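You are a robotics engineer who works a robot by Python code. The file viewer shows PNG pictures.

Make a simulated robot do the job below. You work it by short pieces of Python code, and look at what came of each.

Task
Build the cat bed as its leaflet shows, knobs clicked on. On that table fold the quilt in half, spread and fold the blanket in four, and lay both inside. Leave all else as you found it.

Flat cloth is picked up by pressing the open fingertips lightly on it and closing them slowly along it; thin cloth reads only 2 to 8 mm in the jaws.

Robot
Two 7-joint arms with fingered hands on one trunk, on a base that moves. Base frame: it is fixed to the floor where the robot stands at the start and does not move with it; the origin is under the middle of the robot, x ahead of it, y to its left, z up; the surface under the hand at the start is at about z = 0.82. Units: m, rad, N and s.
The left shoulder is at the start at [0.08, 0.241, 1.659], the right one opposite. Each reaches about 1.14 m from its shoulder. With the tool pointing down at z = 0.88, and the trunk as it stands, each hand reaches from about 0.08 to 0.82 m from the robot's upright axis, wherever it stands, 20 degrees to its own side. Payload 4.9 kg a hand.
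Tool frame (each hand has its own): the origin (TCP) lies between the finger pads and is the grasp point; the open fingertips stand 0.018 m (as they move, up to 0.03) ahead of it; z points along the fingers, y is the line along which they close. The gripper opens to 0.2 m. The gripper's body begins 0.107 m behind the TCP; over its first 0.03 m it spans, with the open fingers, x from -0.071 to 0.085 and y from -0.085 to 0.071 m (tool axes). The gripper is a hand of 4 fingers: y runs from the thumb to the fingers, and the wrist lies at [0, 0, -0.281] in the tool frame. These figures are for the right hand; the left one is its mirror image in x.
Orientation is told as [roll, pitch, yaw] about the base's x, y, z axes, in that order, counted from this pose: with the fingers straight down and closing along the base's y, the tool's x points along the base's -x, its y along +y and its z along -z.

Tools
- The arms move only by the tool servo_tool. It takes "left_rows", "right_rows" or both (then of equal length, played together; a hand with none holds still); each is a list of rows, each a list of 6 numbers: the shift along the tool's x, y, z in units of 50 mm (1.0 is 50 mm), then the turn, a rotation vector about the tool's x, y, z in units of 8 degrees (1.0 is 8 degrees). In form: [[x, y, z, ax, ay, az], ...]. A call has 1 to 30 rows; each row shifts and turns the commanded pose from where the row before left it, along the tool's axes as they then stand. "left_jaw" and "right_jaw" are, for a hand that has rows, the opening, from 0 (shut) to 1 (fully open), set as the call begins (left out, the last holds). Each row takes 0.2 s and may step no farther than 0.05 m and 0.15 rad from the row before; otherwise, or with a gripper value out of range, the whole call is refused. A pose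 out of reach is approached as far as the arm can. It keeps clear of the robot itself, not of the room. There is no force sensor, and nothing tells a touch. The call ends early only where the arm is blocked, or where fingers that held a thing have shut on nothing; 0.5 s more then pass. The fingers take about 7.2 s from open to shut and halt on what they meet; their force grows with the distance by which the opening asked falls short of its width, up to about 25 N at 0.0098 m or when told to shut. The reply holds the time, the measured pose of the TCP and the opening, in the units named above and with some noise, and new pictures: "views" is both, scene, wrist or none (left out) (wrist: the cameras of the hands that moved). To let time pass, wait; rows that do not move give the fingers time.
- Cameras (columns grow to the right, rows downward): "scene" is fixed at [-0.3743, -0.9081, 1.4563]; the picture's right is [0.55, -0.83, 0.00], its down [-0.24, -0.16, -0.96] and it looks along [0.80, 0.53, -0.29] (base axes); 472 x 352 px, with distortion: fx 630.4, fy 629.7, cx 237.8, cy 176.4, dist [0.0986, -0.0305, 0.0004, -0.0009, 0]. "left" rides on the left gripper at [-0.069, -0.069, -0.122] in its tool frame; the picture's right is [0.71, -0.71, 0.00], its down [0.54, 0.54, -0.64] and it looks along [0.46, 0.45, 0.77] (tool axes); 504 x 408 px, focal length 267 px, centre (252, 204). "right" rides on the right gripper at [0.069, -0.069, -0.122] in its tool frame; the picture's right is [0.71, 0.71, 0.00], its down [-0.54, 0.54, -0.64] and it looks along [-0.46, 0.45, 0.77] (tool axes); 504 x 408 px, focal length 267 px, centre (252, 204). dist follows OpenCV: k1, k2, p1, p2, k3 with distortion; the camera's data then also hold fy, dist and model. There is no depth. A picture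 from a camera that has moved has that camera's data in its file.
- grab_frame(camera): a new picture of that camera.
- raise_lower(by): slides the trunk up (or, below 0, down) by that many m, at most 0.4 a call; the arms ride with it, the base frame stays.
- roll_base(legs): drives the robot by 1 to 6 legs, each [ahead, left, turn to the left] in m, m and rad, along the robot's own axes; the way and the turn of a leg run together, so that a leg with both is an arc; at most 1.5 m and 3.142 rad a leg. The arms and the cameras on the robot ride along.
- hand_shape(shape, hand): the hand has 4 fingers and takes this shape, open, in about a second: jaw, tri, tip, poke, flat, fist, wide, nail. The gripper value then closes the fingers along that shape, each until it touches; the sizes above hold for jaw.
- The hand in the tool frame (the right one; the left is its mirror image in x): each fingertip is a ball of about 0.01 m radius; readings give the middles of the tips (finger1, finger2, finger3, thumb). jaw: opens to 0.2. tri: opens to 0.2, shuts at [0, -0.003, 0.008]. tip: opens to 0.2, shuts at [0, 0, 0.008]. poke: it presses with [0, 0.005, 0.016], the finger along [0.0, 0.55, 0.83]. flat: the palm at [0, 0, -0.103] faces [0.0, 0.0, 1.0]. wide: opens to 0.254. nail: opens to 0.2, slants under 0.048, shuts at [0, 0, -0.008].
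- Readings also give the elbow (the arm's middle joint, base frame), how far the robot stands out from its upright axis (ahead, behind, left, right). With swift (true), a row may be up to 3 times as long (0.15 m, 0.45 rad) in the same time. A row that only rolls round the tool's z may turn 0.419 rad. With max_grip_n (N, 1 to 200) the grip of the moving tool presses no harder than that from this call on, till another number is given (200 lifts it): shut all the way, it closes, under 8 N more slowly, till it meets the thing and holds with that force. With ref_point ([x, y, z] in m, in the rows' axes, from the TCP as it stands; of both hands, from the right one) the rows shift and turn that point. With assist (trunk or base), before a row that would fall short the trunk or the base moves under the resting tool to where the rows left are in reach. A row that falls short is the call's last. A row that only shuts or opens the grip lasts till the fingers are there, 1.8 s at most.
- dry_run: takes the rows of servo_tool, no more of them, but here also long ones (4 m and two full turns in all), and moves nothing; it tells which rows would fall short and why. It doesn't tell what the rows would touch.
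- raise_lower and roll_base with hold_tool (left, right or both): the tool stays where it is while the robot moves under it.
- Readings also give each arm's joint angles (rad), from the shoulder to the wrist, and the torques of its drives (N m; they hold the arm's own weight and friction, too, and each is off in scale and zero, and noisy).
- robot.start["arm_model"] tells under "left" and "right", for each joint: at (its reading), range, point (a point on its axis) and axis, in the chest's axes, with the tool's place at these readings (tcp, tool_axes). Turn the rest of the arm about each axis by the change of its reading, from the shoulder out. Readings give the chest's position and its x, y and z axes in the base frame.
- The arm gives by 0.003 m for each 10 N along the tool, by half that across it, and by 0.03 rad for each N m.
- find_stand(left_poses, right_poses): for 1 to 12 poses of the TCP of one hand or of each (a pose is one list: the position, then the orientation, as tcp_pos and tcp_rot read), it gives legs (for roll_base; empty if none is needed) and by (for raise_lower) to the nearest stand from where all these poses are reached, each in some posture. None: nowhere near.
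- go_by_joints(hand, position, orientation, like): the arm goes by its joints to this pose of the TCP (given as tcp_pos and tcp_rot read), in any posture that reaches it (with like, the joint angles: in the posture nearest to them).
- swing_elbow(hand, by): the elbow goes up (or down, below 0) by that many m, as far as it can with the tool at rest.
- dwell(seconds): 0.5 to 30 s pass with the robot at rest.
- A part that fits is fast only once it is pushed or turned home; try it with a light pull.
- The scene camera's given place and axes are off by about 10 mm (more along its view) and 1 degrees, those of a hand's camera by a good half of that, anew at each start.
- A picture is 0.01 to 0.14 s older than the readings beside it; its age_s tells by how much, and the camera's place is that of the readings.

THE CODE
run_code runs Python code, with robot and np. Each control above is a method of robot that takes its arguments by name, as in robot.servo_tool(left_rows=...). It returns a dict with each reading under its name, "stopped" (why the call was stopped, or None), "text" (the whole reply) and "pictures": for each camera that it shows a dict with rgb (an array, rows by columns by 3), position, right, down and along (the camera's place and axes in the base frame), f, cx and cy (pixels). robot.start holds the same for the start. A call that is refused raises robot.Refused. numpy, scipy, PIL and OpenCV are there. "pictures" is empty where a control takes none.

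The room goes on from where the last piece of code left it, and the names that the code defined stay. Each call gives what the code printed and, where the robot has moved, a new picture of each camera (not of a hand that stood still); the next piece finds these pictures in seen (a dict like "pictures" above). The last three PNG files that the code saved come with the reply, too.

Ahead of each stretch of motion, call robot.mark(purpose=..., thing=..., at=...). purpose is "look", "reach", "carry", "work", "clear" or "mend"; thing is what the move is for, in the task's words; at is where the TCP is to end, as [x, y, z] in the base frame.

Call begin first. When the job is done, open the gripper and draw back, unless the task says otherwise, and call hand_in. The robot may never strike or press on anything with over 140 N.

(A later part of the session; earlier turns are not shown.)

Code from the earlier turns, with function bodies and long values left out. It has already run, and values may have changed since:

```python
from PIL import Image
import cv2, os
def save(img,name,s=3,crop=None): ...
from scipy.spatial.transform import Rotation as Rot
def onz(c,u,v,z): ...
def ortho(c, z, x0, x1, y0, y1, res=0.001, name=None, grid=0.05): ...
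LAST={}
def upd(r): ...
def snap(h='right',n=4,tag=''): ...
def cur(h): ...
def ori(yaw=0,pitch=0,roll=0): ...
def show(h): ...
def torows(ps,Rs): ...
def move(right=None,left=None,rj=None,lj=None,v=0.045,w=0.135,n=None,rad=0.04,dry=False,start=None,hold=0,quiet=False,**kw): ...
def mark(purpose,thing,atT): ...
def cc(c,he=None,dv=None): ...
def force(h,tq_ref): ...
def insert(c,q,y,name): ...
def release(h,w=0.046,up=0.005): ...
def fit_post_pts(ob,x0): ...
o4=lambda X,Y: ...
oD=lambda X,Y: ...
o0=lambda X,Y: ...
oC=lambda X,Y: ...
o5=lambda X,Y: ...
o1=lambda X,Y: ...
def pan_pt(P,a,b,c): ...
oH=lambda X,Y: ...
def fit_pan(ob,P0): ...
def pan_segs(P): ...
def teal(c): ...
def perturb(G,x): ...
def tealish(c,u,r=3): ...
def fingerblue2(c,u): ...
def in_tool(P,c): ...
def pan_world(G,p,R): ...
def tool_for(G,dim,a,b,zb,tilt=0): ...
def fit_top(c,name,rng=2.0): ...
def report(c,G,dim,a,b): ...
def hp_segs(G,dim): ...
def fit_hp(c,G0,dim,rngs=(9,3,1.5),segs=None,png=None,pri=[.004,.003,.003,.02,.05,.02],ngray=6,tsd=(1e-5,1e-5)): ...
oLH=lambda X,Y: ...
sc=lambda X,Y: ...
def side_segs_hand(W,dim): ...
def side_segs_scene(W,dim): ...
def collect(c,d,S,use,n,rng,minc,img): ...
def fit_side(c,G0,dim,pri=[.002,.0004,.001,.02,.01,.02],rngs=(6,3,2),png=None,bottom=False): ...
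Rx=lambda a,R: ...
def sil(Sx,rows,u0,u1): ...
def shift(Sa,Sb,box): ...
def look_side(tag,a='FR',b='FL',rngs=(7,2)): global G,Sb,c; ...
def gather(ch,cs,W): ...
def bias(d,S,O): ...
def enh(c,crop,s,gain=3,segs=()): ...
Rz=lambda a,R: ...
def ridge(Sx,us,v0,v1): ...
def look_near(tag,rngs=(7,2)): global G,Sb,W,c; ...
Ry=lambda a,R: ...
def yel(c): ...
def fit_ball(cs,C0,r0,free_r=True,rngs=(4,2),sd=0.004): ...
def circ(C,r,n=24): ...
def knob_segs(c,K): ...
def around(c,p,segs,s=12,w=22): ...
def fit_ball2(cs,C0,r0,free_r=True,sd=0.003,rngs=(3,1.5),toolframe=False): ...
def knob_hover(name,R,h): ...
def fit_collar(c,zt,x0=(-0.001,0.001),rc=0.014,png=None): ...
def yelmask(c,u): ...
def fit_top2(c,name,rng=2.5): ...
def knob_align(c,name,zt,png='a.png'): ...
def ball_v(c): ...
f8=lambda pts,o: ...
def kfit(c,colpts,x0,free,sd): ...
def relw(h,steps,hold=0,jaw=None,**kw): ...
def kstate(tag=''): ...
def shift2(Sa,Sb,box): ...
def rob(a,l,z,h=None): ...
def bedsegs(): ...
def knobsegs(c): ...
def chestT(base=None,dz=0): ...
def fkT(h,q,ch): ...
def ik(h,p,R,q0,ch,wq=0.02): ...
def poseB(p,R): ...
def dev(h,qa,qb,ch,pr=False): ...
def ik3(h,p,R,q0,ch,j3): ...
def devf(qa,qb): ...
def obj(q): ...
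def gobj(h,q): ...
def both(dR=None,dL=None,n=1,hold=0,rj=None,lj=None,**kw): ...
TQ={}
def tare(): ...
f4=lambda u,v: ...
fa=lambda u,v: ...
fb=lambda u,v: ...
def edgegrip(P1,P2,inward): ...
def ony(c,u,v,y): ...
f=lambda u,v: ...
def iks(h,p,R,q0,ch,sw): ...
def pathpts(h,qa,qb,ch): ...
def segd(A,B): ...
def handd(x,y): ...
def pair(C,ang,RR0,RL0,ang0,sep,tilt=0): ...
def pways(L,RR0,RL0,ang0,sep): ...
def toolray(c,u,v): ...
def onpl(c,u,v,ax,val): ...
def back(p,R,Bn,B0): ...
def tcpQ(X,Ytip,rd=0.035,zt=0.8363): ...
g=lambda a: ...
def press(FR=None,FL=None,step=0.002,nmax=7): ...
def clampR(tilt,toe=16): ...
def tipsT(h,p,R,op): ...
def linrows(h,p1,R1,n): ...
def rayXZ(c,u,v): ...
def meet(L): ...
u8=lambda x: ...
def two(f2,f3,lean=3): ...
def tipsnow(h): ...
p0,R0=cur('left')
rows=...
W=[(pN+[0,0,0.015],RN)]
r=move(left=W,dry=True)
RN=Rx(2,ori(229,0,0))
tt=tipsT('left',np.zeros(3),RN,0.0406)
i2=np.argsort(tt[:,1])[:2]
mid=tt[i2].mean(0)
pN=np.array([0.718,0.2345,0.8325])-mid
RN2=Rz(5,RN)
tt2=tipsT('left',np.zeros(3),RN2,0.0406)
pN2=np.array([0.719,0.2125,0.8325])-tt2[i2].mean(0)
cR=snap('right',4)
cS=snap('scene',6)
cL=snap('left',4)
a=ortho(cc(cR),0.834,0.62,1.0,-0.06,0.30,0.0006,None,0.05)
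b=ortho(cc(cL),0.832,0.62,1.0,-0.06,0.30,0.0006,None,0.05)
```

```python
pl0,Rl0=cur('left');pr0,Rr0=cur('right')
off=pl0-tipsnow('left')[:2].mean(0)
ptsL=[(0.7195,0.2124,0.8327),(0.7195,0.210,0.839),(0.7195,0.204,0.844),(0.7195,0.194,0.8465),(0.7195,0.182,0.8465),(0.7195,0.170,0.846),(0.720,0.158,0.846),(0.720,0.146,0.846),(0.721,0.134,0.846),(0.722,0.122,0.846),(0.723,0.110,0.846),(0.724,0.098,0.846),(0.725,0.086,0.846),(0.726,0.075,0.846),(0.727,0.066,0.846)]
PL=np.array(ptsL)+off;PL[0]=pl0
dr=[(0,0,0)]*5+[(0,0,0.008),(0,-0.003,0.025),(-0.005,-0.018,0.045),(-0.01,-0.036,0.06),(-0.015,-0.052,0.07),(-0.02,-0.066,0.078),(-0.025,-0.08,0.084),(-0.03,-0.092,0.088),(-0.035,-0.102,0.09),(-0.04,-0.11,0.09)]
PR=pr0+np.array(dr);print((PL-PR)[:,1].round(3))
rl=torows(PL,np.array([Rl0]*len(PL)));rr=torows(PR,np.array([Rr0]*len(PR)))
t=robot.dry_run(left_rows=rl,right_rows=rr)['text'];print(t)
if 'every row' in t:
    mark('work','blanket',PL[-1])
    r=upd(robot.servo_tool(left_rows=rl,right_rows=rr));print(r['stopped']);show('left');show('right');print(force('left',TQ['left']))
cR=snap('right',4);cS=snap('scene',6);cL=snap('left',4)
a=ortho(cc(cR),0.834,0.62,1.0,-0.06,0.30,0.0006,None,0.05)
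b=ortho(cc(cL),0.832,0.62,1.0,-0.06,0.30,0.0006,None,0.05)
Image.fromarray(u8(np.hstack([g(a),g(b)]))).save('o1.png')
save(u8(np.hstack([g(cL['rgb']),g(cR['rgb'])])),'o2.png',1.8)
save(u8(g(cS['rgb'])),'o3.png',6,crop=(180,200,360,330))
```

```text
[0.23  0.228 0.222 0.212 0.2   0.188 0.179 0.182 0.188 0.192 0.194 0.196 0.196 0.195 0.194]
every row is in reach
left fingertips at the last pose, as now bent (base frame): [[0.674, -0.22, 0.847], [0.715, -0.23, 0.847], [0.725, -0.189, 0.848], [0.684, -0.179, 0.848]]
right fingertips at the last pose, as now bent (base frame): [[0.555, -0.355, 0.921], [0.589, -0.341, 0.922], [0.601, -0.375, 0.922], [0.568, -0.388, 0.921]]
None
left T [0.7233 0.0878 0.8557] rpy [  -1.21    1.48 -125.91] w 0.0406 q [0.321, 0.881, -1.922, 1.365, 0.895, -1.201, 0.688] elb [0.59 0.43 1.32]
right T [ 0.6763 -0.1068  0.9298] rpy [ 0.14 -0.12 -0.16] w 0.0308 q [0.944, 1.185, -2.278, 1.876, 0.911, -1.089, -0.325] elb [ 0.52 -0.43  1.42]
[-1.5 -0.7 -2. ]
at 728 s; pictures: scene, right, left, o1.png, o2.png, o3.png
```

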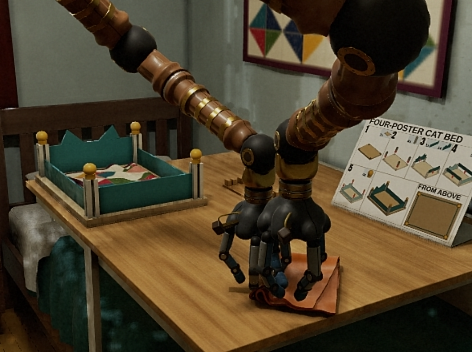

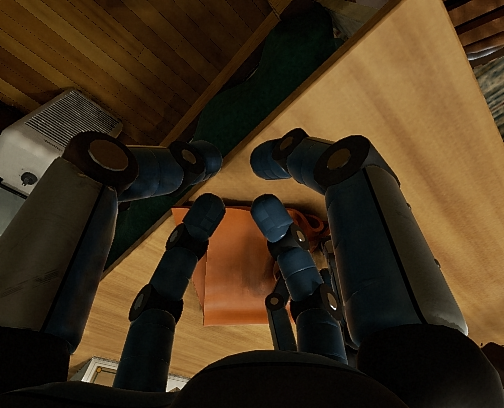

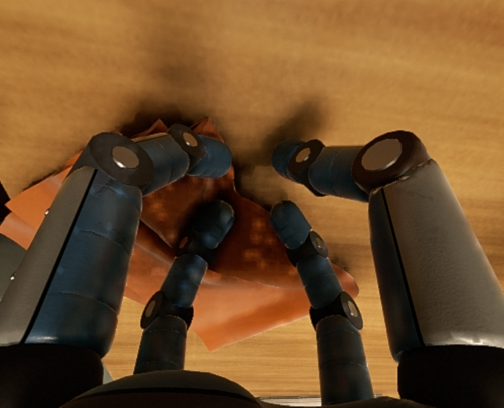

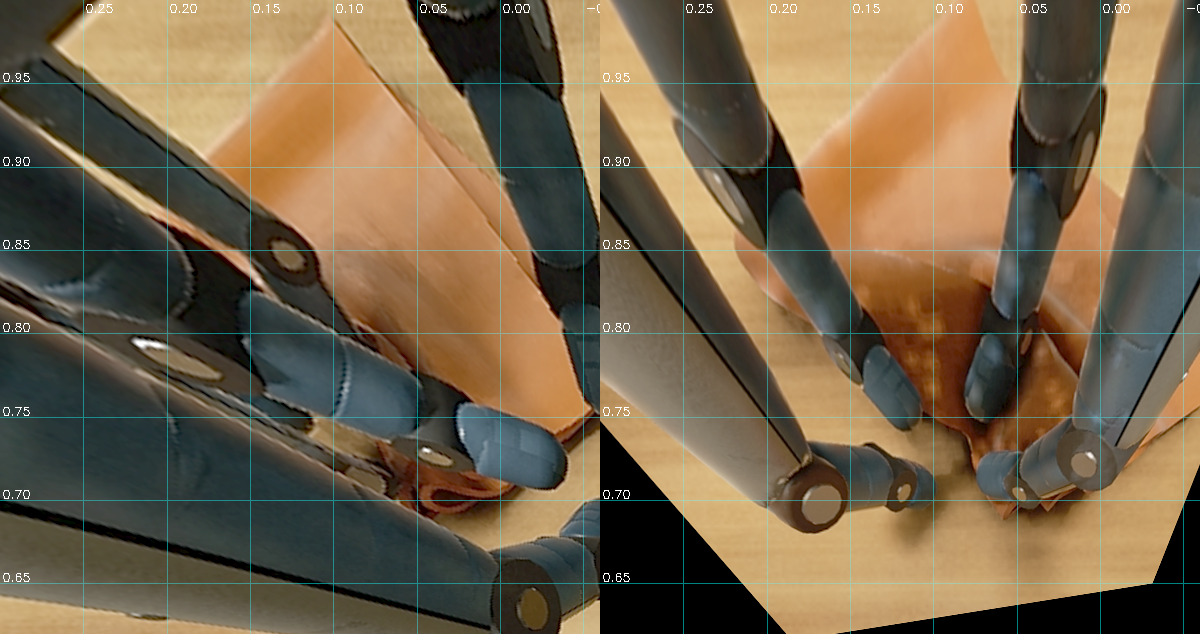

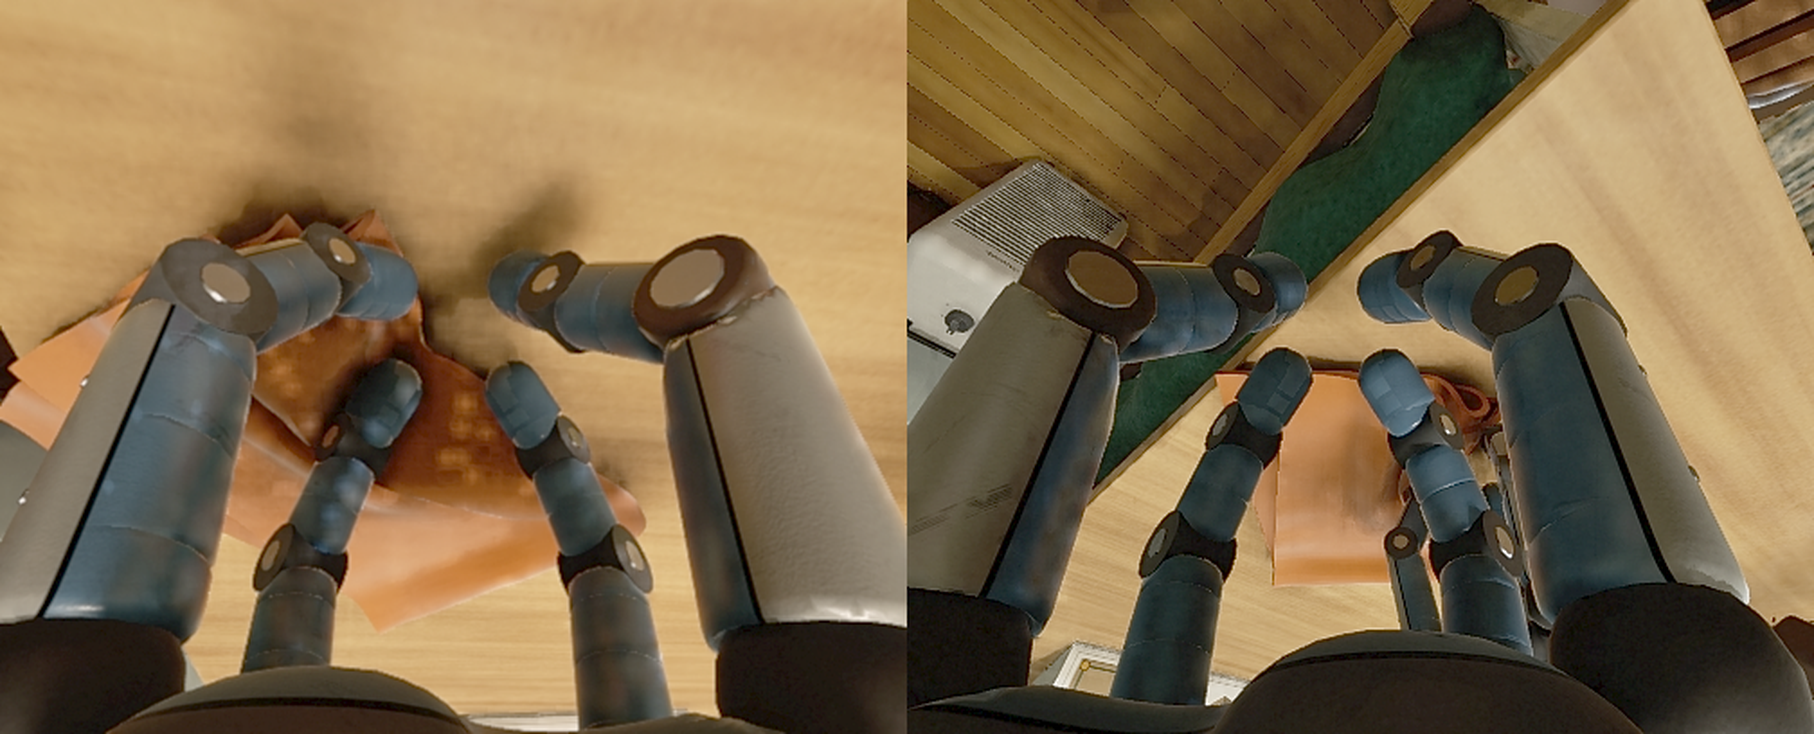

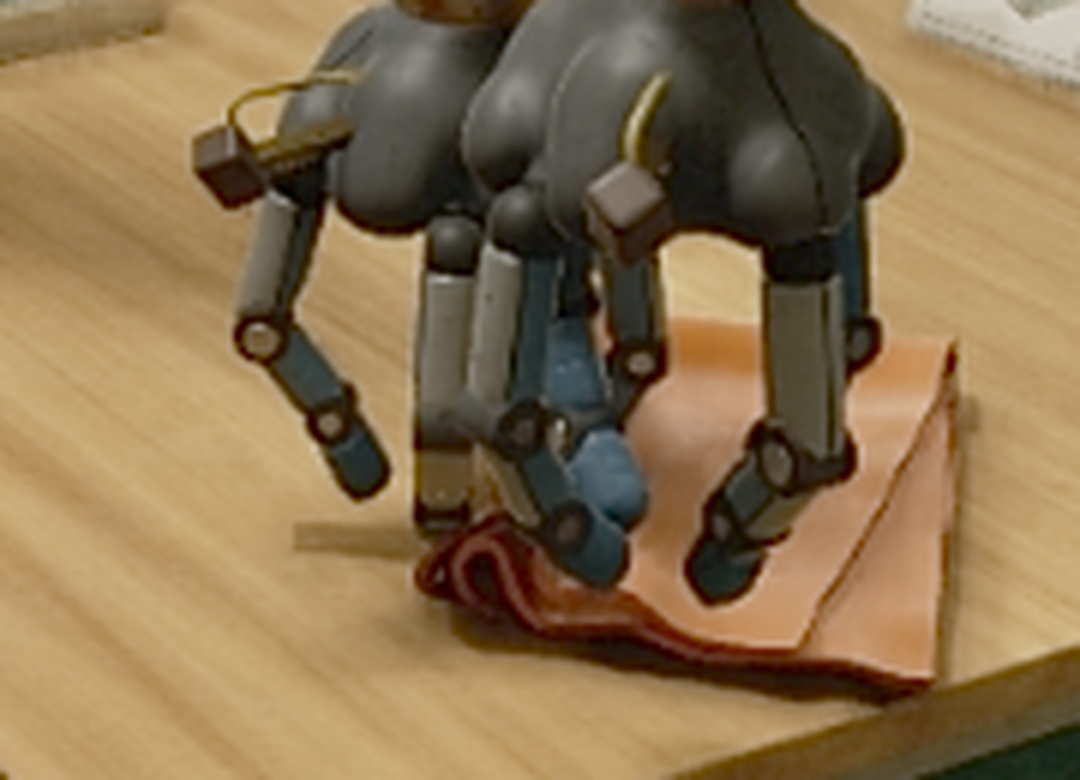

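```python
cS=snap('scene',10);cR=snap('right',6)
save(u8(g(cR['rgb'])),'o1.png',7,crop=(160,180,350,340))
save(u8(g(cS['rgb'])),'o2.png',12,crop=(240,245,345,325))
a=ortho(cc(cR),0.832,0.64,1.02,-0.14,0.26,0.0006,None,0.05)
b=ortho(cc(cL),0.836,0.64,1.02,-0.14,0.26,0.0006,None,0.05)
Image.fromarray(u8(np.hstack([g(a),g(b)]))).save('o3.png')
print(tipsnow('left').round(4))
```

```text
[[0.7056 0.0636 0.8465]
 [0.7478 0.0699 0.8465]
 [0.7405 0.1127 0.8482]
 [0.6994 0.1057 0.8488]]
at 728 s; pictures: o1.png, o2.png, o3.png
```

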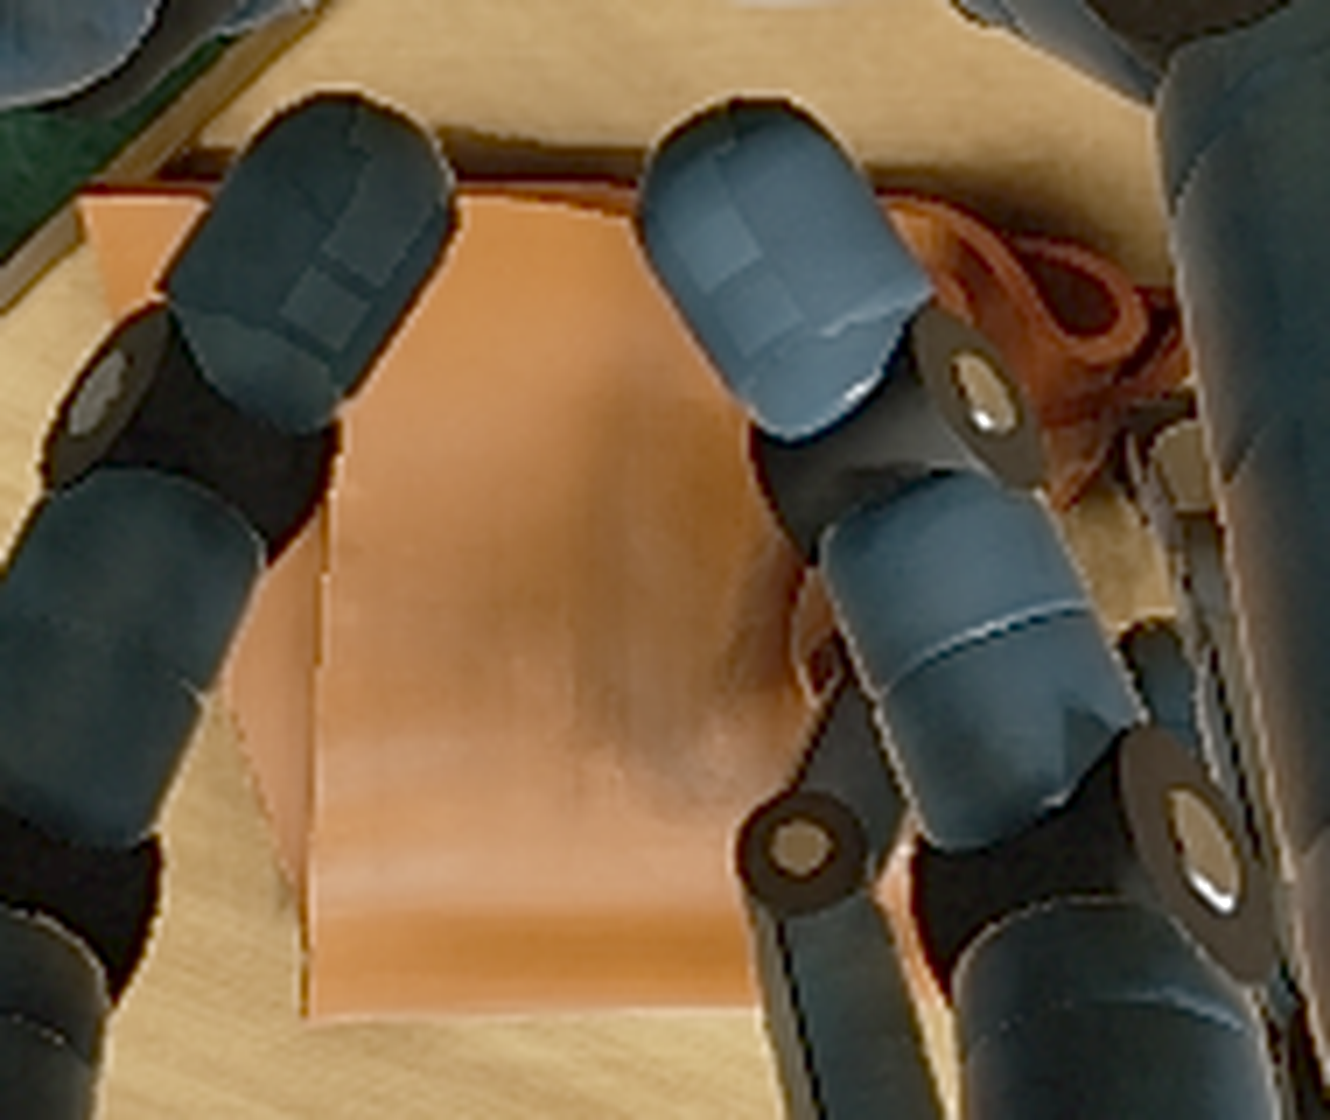

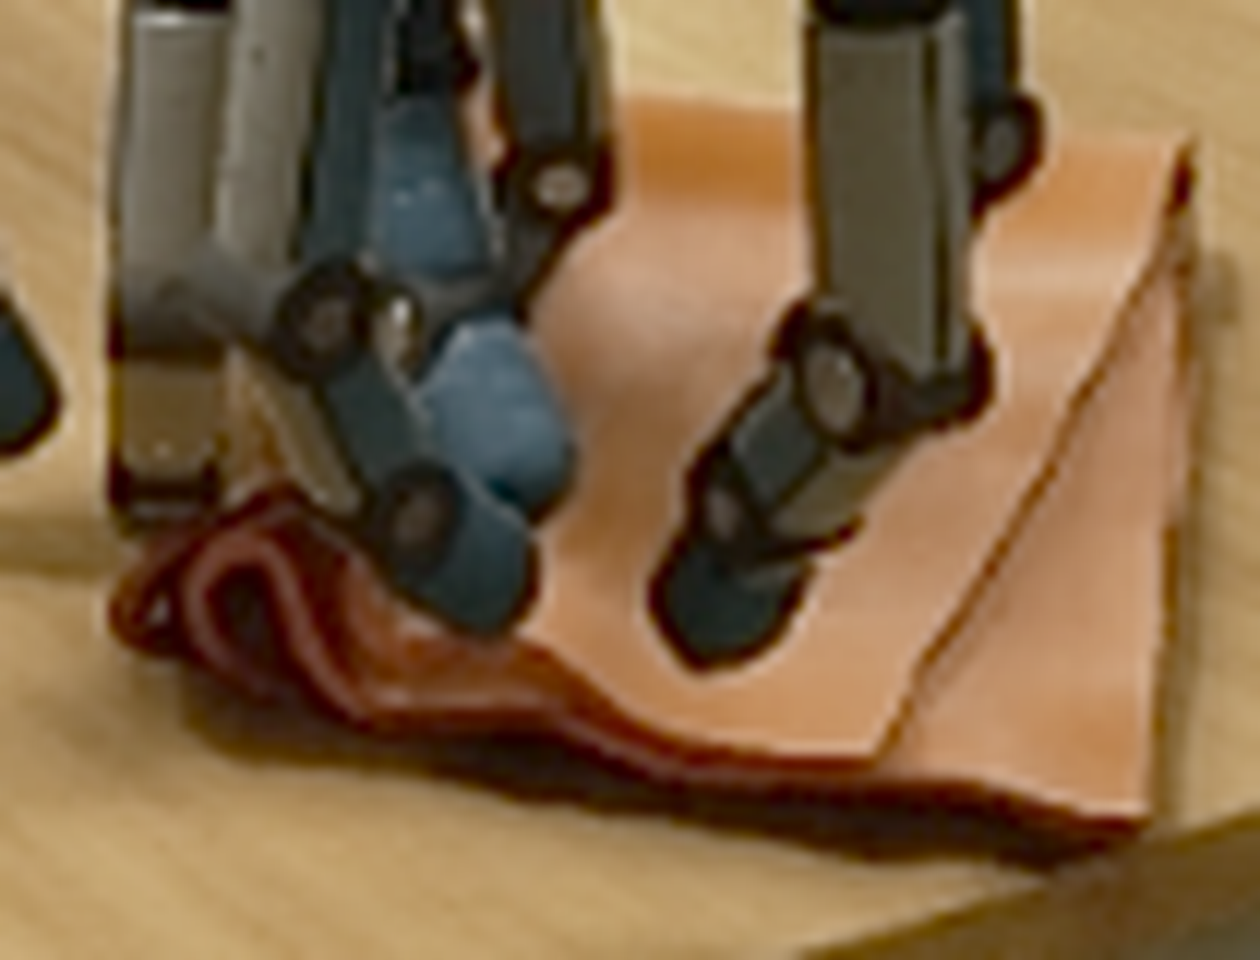

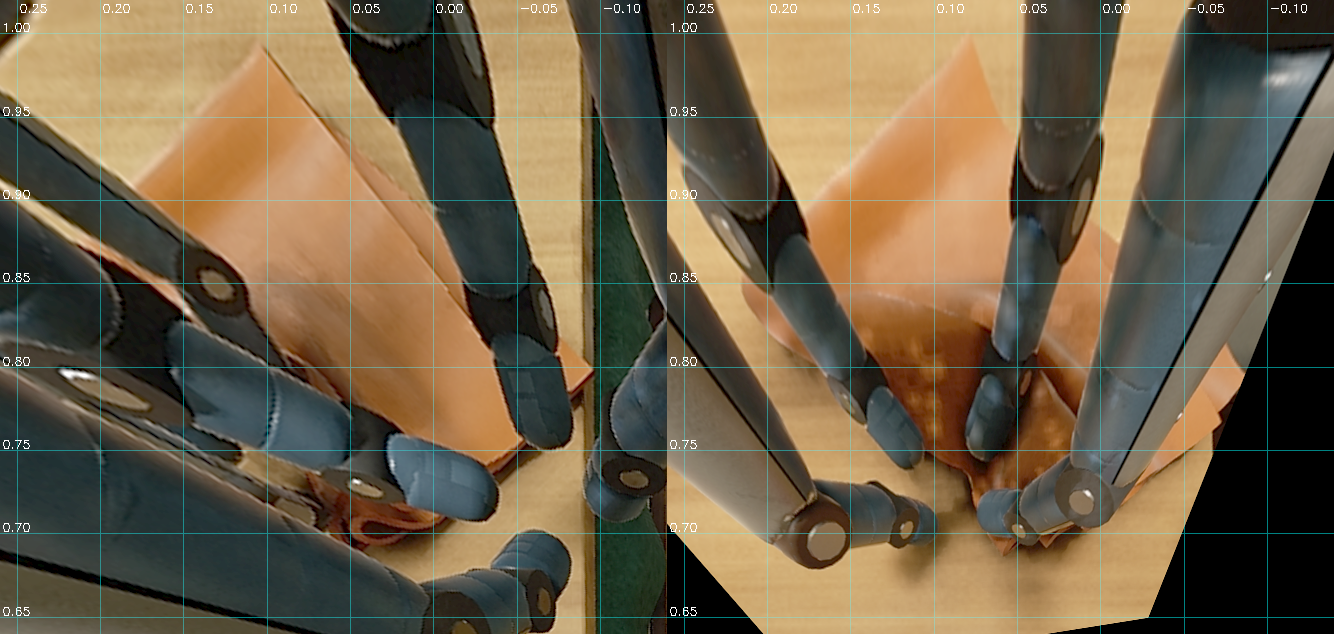

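```python
p0,R0=cur('left')
mark('mend','blanket',p0+[-0.02,0.04,-0.008])
TQ['left']=np.array(LAST['left_joint torques'])
move(left=[(p0+[-0.008,0.016,-0.004],R0),(p0+[-0.02,0.04,-0.008],R0)],n=8,rad=0.01)
print(force('left',TQ['left']),tipsnow('left').round(4))
def look3(z=0.832,box=(0.62,1.02,-0.14,0.28),crop=(200,220,370,330)):
    global cR,cS,cL
    cR=snap('right',4);cS=snap('scene',6);cL=snap('left',4)
    a=ortho(cc(cR),z,*box,0.0006,None,0.05);b=ortho(cc(cL),z,*box,0.0006,None,0.05)
    Image.fromarray(u8(np.hstack([g(a),g(b)]))).save('o1.png')
    save(u8(np.hstack([g(cL['rgb']),g(cR['rgb'])])),'o2.png',1.8)
    save(u8(g(cS['rgb'])),'o3.png',int(1150/(crop[2]-crop[0])),crop=crop)
look3()
```

```text
left T [0.7034 0.1278 0.8474] rpy [  -1.19    1.47 -125.92] w 0.0406 q [0.447, 0.871, -2.0, 1.452, 0.848, -1.197, 0.693] elb [0.58 0.47 1.31]
   rows 8 err mm [ 0.  -0.  -0.3] deg [-0.02 -0.01 -0.01] t 729.5
[1.5 0.5 1.2] [[0.6856 0.1036 0.8382]
 [0.7278 0.1099 0.8383]
 [0.7206 0.1527 0.8399]
 [0.6795 0.1457 0.8405]]
at 729 s; pictures: scene, left, o1.png, o2.png, o3.png
```

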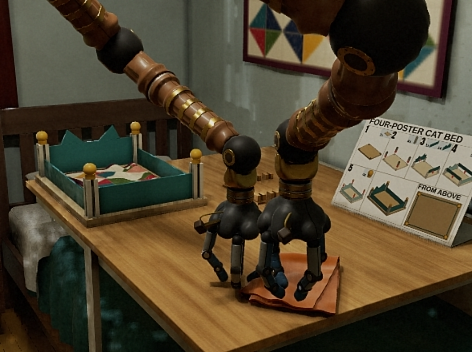

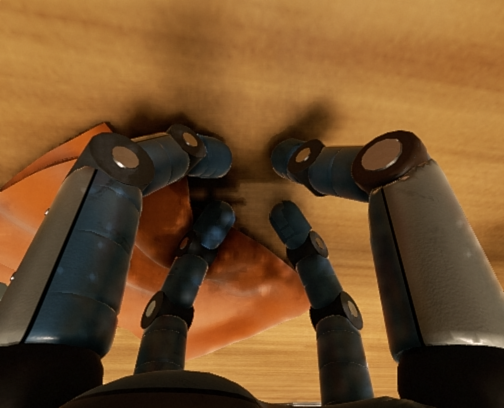

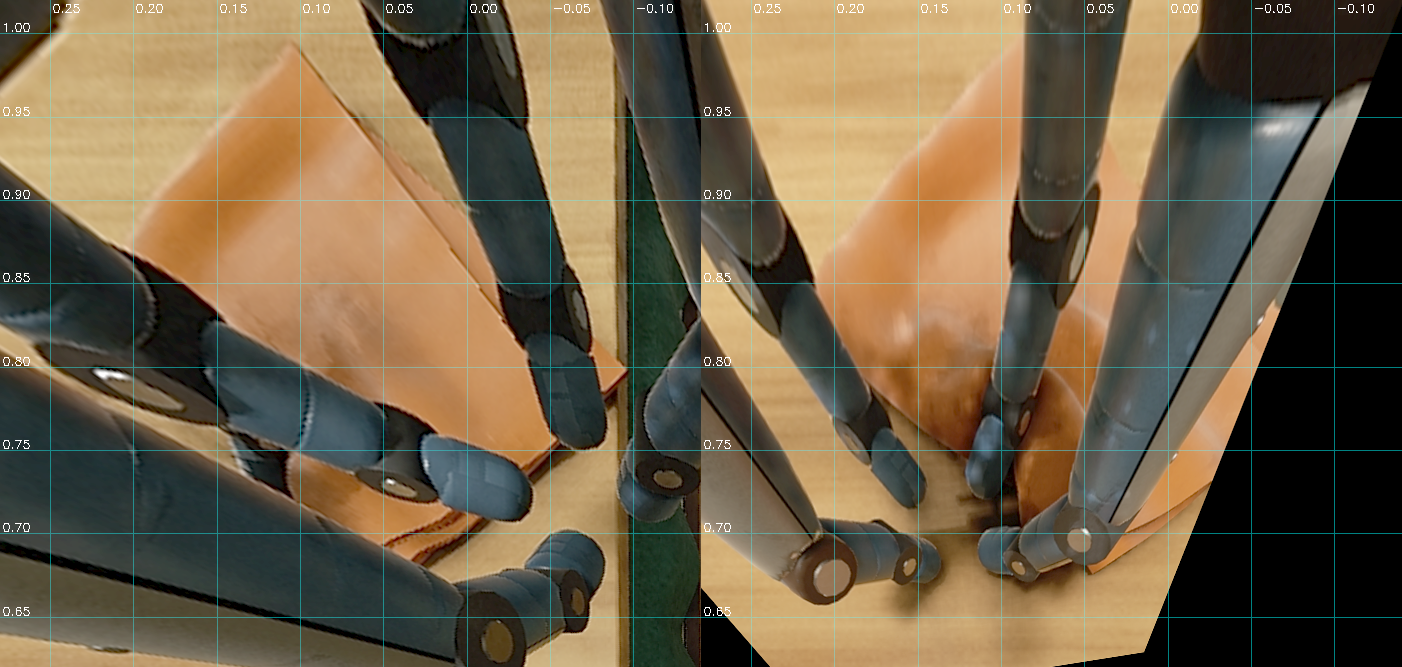

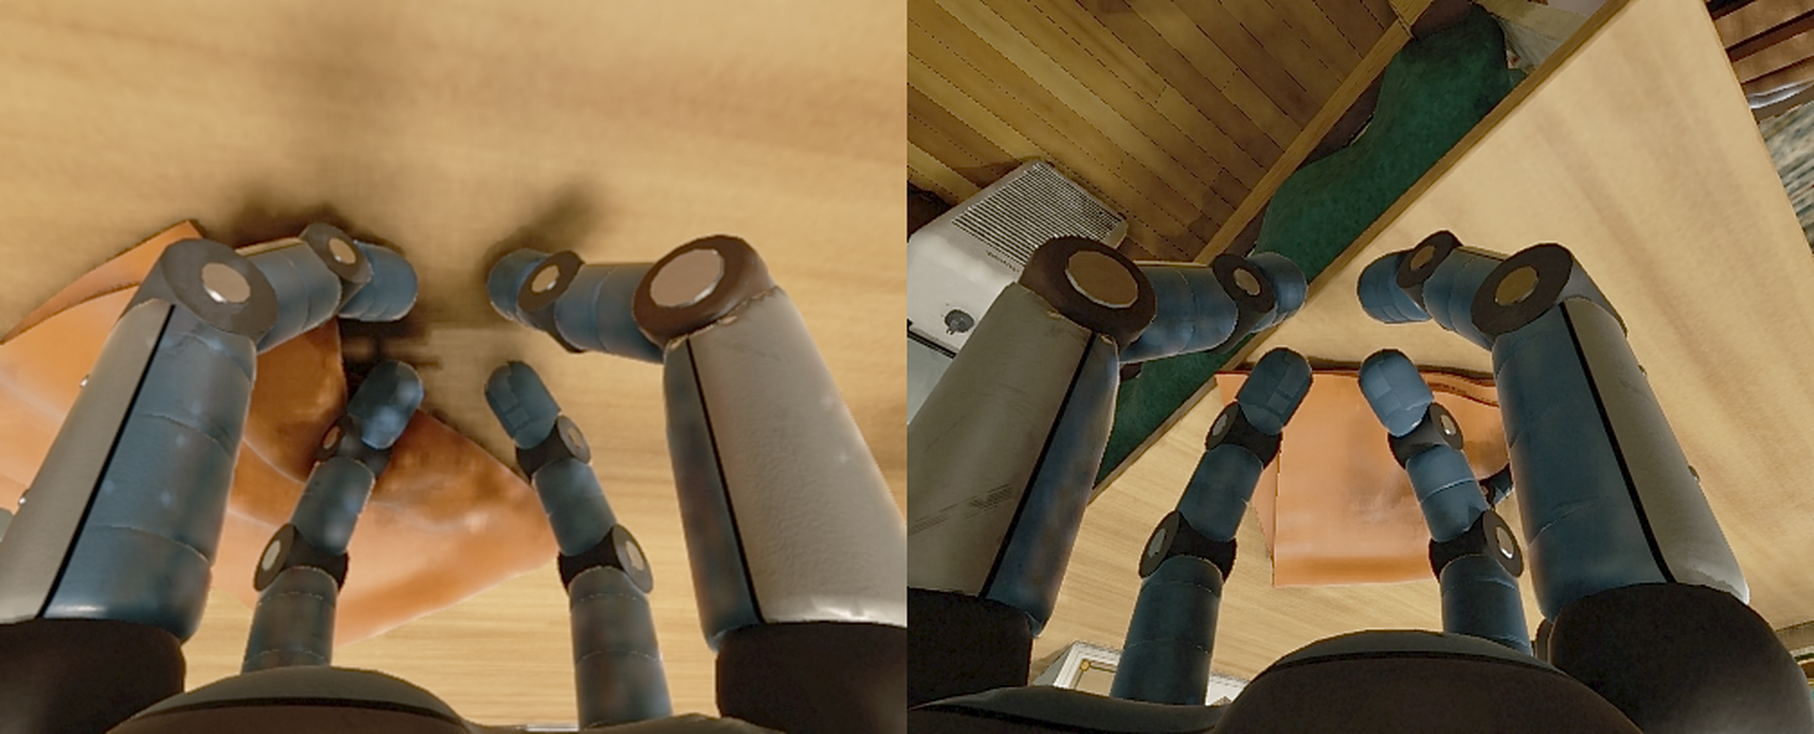

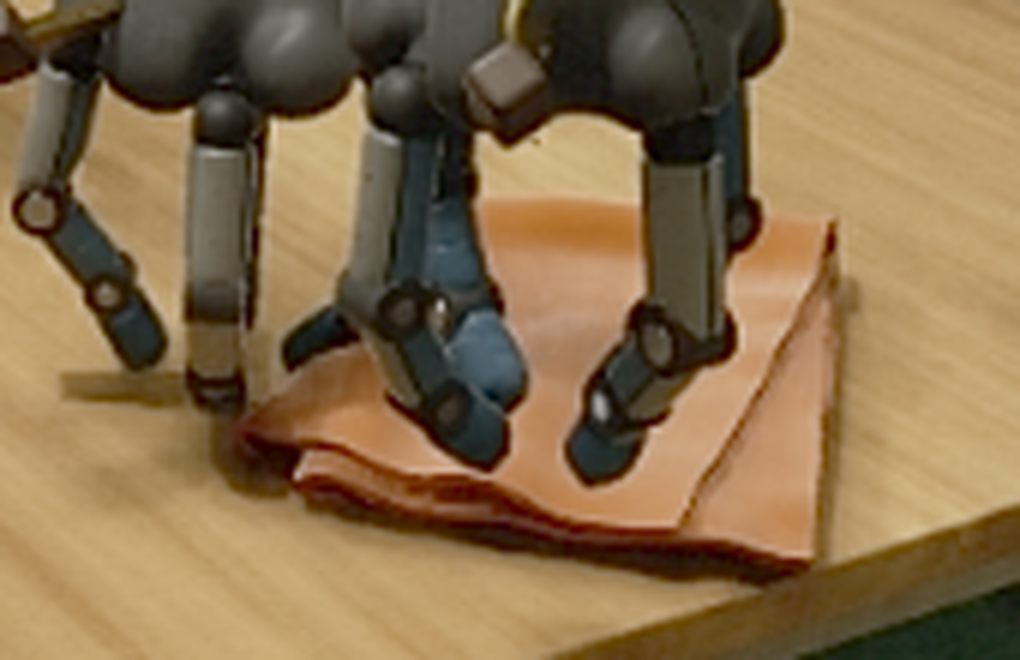

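```python
p0,R0=cur('left')
pE=np.array([0.68,0.19,0.93])
mark('clear','blanket',pE)
move(left=[(p0+[-0.018,0.025,0.0],R0),(pE,ori(180,0,0))],lj=0.11,v=0.025,rad=0.02)
look3()
```

```text
left T [0.6801 0.1901 0.93  ] rpy [ -0.2   -0.25 179.92] w 0.1096 q [0.55, 1.182, -2.218, 1.785, 0.984, -1.089, -0.056] elb [0.62 0.54 1.42]
   rows 10 err mm [ 0.1  0.1 -0. ] deg [ 0.2   0.25 -0.08] t 731.9
at 732 s; pictures: scene, left, o1.png, o2.png, o3.png
```

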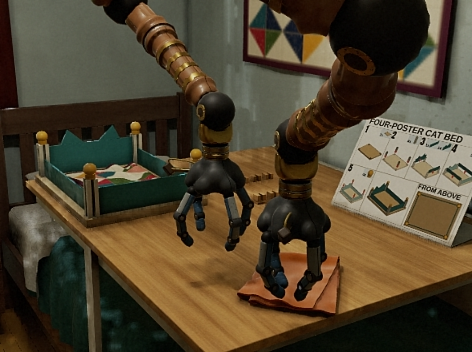

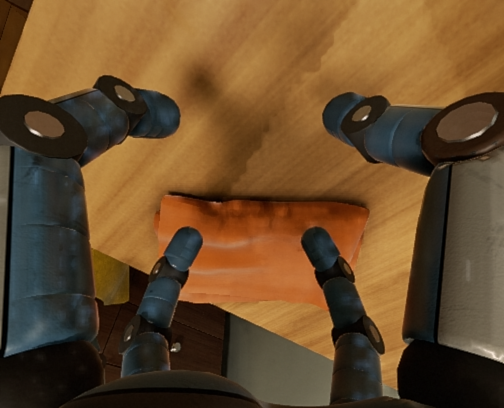

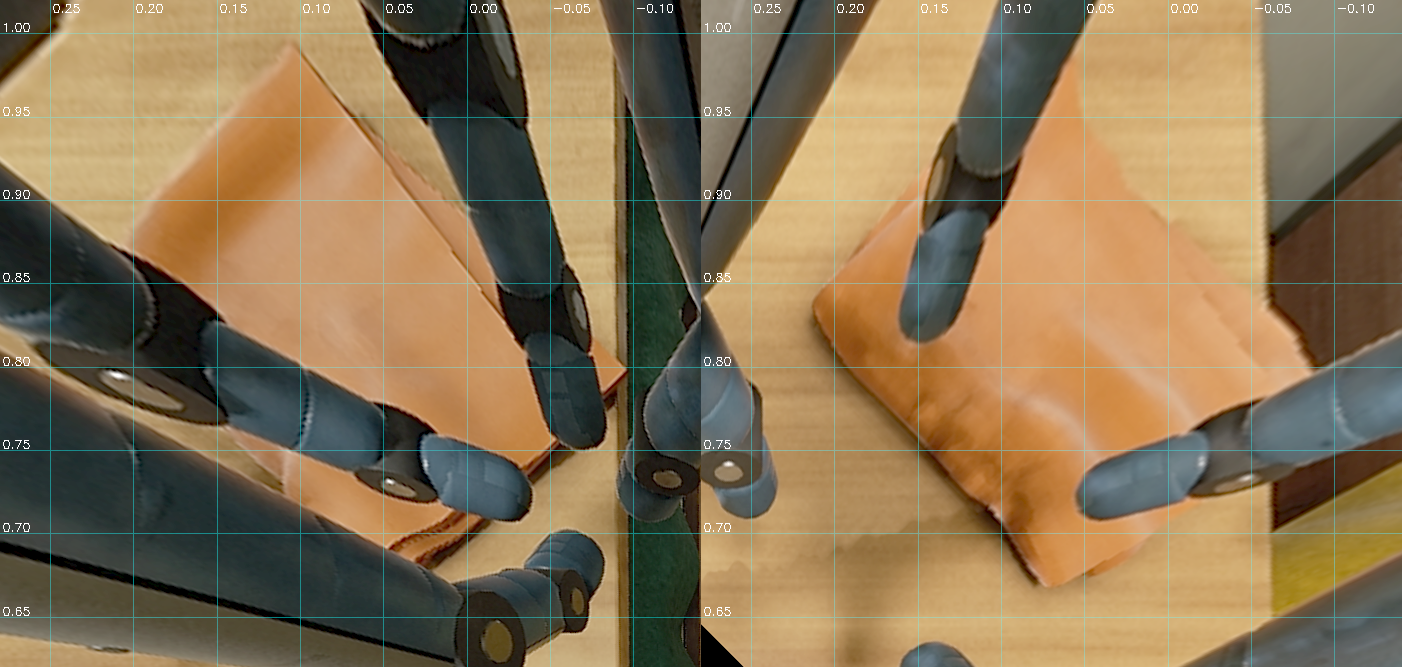

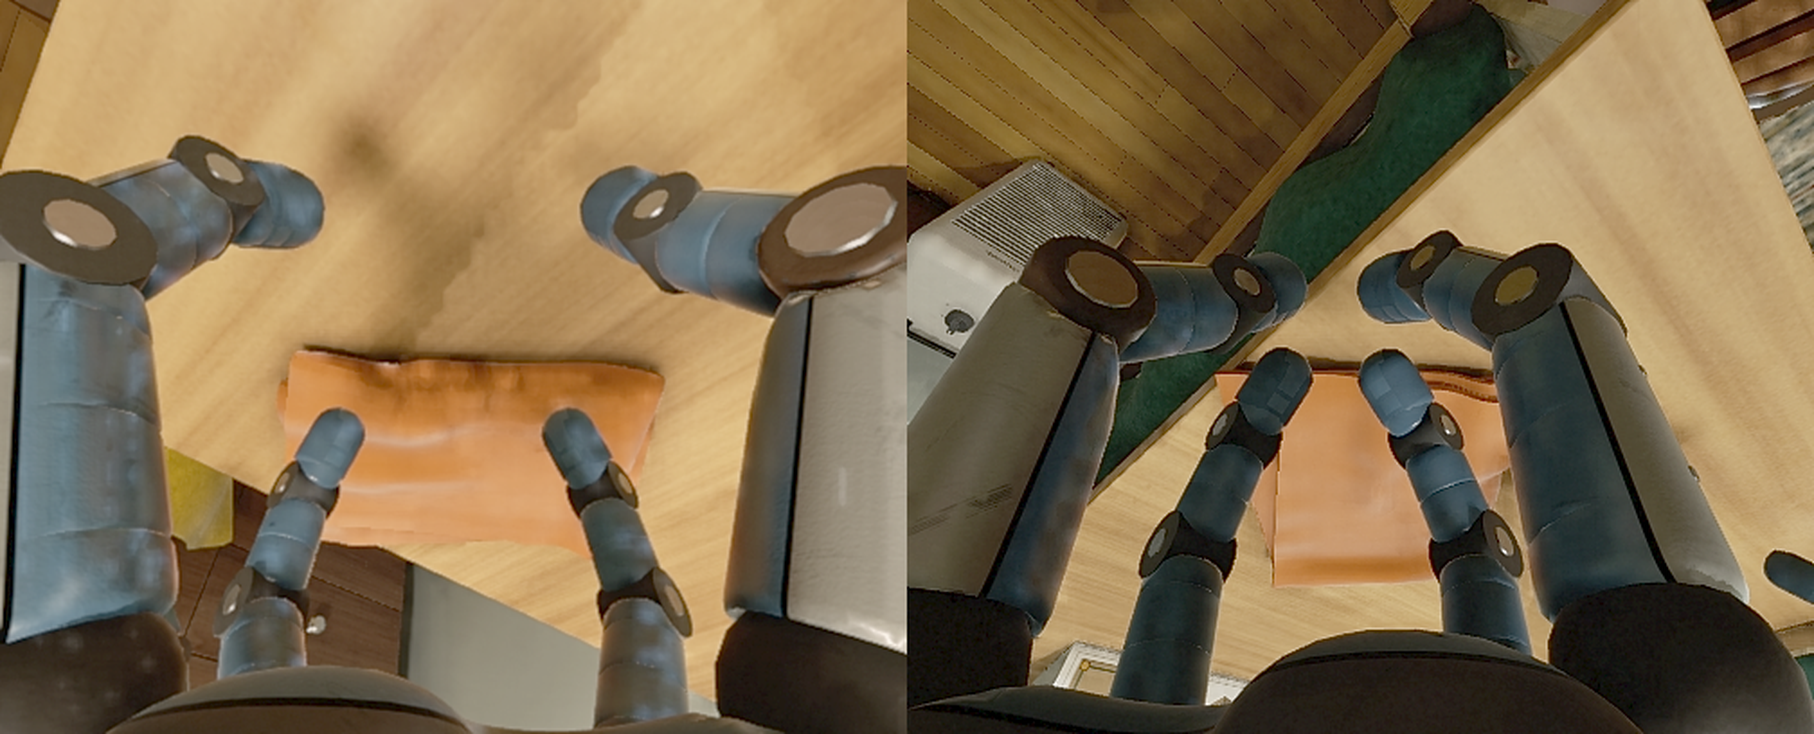

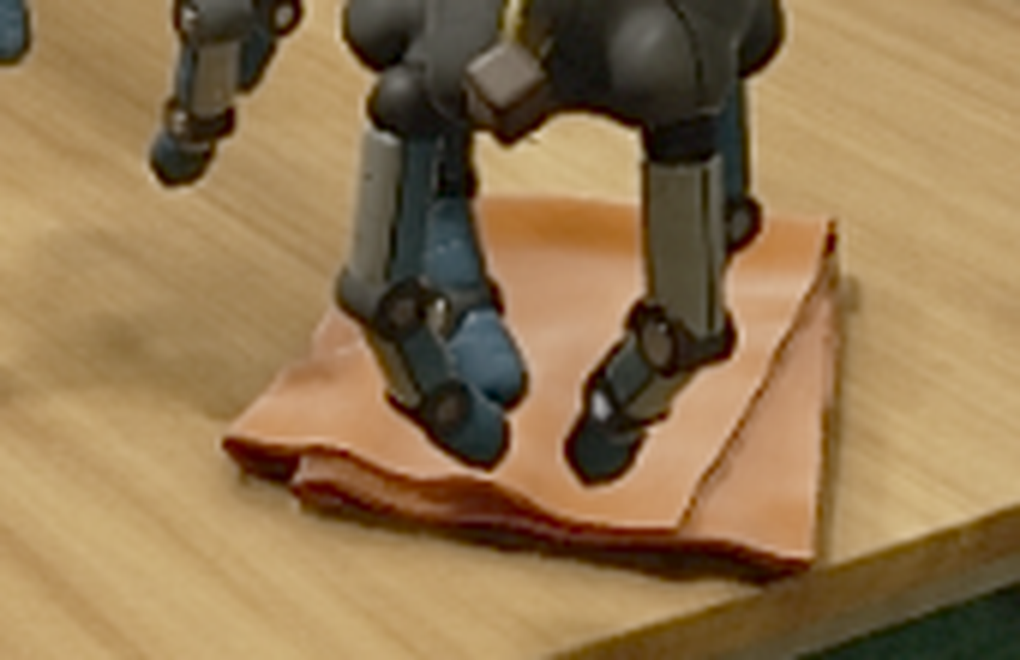

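```python
print([onz(cc(cS),200+u/6,220+v/6,z).round(4) for u,v,z in[(680,527,0.835),(812,560,0.829),(293,490,0.826),(226,443,0.834)]])
sv=np.array([0.665,-0.747,0]);mv=np.array([0.747,0.665,0])
def rot_about(ax,deg): return Rot.from_rotvec(np.array(ax,float)/np.linalg.norm(ax)*np.radians(deg)).as_matrix()
RPin=rot_about(mv,-2)@ori(176.7,0,0);RDr=rot_about(mv,2)@ori(-3.3,0,0)
tl=tipsT('left',np.zeros(3),RPin,0.04);tr=tipsT('right',np.zeros(3),RDr,0.031)
kl=int(np.argmax(tl@(sv+mv)));kr=int(np.argmax(tr@(-sv+mv)))
print(kl,kr,RPin[:,2]@sv,RDr[:,2]@sv,(tl-tl[kl]).round(4),(tr-tr[kr]).round(4))
pPin=np.array([0.688,0.041,0.8365])-tl[kl];pDr=np.array([0.758,-0.032,0.844])-tr[kr]
print(pPin,pDr,np.linalg.norm((pPin-pDr)[:2]))
WL=[(pPin+[-0.01,0.04,0.06],RPin),(pPin+[0,0.004,0.028],RPin)];WR=[(pDr+[-0.02,-0.02,0.05],RDr),(pDr+[0,0,0.022],RDr)]
r=move(left=WL+[(pPin,RPin)],right=WR+[(pDr,RDr)],dry=True)
```

```text
[array([ 0.7742, -0.0589,  0.835 ]), array([ 0.8059, -0.0906,  0.829 ]), array([0.6836, 0.0433, 0.826 ]), array([0.6735, 0.0719, 0.834 ])]
0 1 0.0349035797047735 -0.0349035797047735 [[ 0.      0.      0.    ]
 [-0.0317 -0.0282  0.    ]
 [-0.0599  0.0034 -0.0015]
 [-0.0282  0.0317 -0.0015]] [[-0.0269 -0.024  -0.    ]
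 [ 0.      0.      0.    ]
 [ 0.024  -0.0269 -0.0013]
 [-0.003  -0.0509 -0.0013]]
[0.65787269 0.04292581 0.8437551 ] [ 0.75671045 -0.05765804  0.85136559] 0.14101778144720367
6 rows: every row is in reach
left fingertips at the last pose, as now bent (base frame): [[0.564, -0.192, 0.834], [0.593, -0.279, 0.838], [0.68, -0.25, 0.838], [0.65, -0.164, 0.834]]
right fingertips at the last pose, as now bent (base frame): [[0.649, -0.34, 0.844], [0.683, -0.328, 0.844], [0.694, -0.363, 0.843], [0.66, -0.374, 0.843]]
at 732 s; pictures: scene
```

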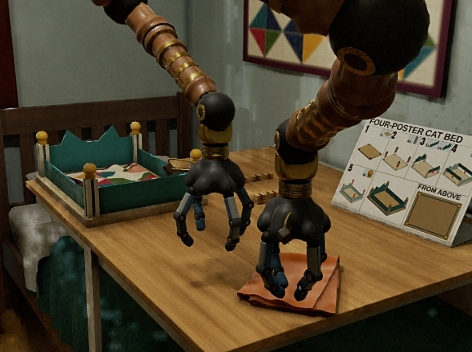

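```python
mark('mend','blanket',pDr)
move(left=WL,right=WR,lj=0.04,n=15,rad=0.02)
cR=snap('right',4);cL=snap('left',4)
box=(0.62,0.86,-0.13,0.12);rs=0.0004
a=u8(g(ortho(cc(cR),0.835,*box,rs,None,0.05)));b=u8(g(ortho(cc(cL),0.829,*box,rs,None,0.05)))
for q in tr+pDr: cv2.circle(a,(int((box[3]-q[1])/rs),int((box[1]-q[0])/rs)),6,(255,0,0),2)
for q in tl+pPin: cv2.circle(b,(int((box[3]-q[1])/rs),int((box[1]-q[0])/rs)),6,(255,0,0),2)
Image.fromarray(np.hstack([b,a])).save('o1.png')
save(u8(np.hstack([g(cL['rgb']),g(cR['rgb'])])),'o2.png',1.8)
```

```text
right T [ 0.7565 -0.0575  0.8738] rpy [ 1.43  1.53 -3.31] w 0.0308 q [0.744, 1.063, -2.145, 1.522, 1.044, -1.037, -0.447] elb [ 0.56 -0.35  1.38]
   rows 15 err mm [-0.2  0.2  0.4] deg [ 0.02  0.11 -0.03] t 735.4
left T [0.6575 0.0469 0.8722] rpy [  1.23   1.41 176.87] w 0.0402 q [0.239, 1.012, -2.112, 1.539, 0.922, -1.077, 0.002] elb [0.63 0.41 1.36]
   rows 15 err mm [-0.4 -0.   0.5] deg [ 0.19 -0.01  0.16] t 735.4
at 735 s; pictures: scene, right, left, o1.png, o2.png
```

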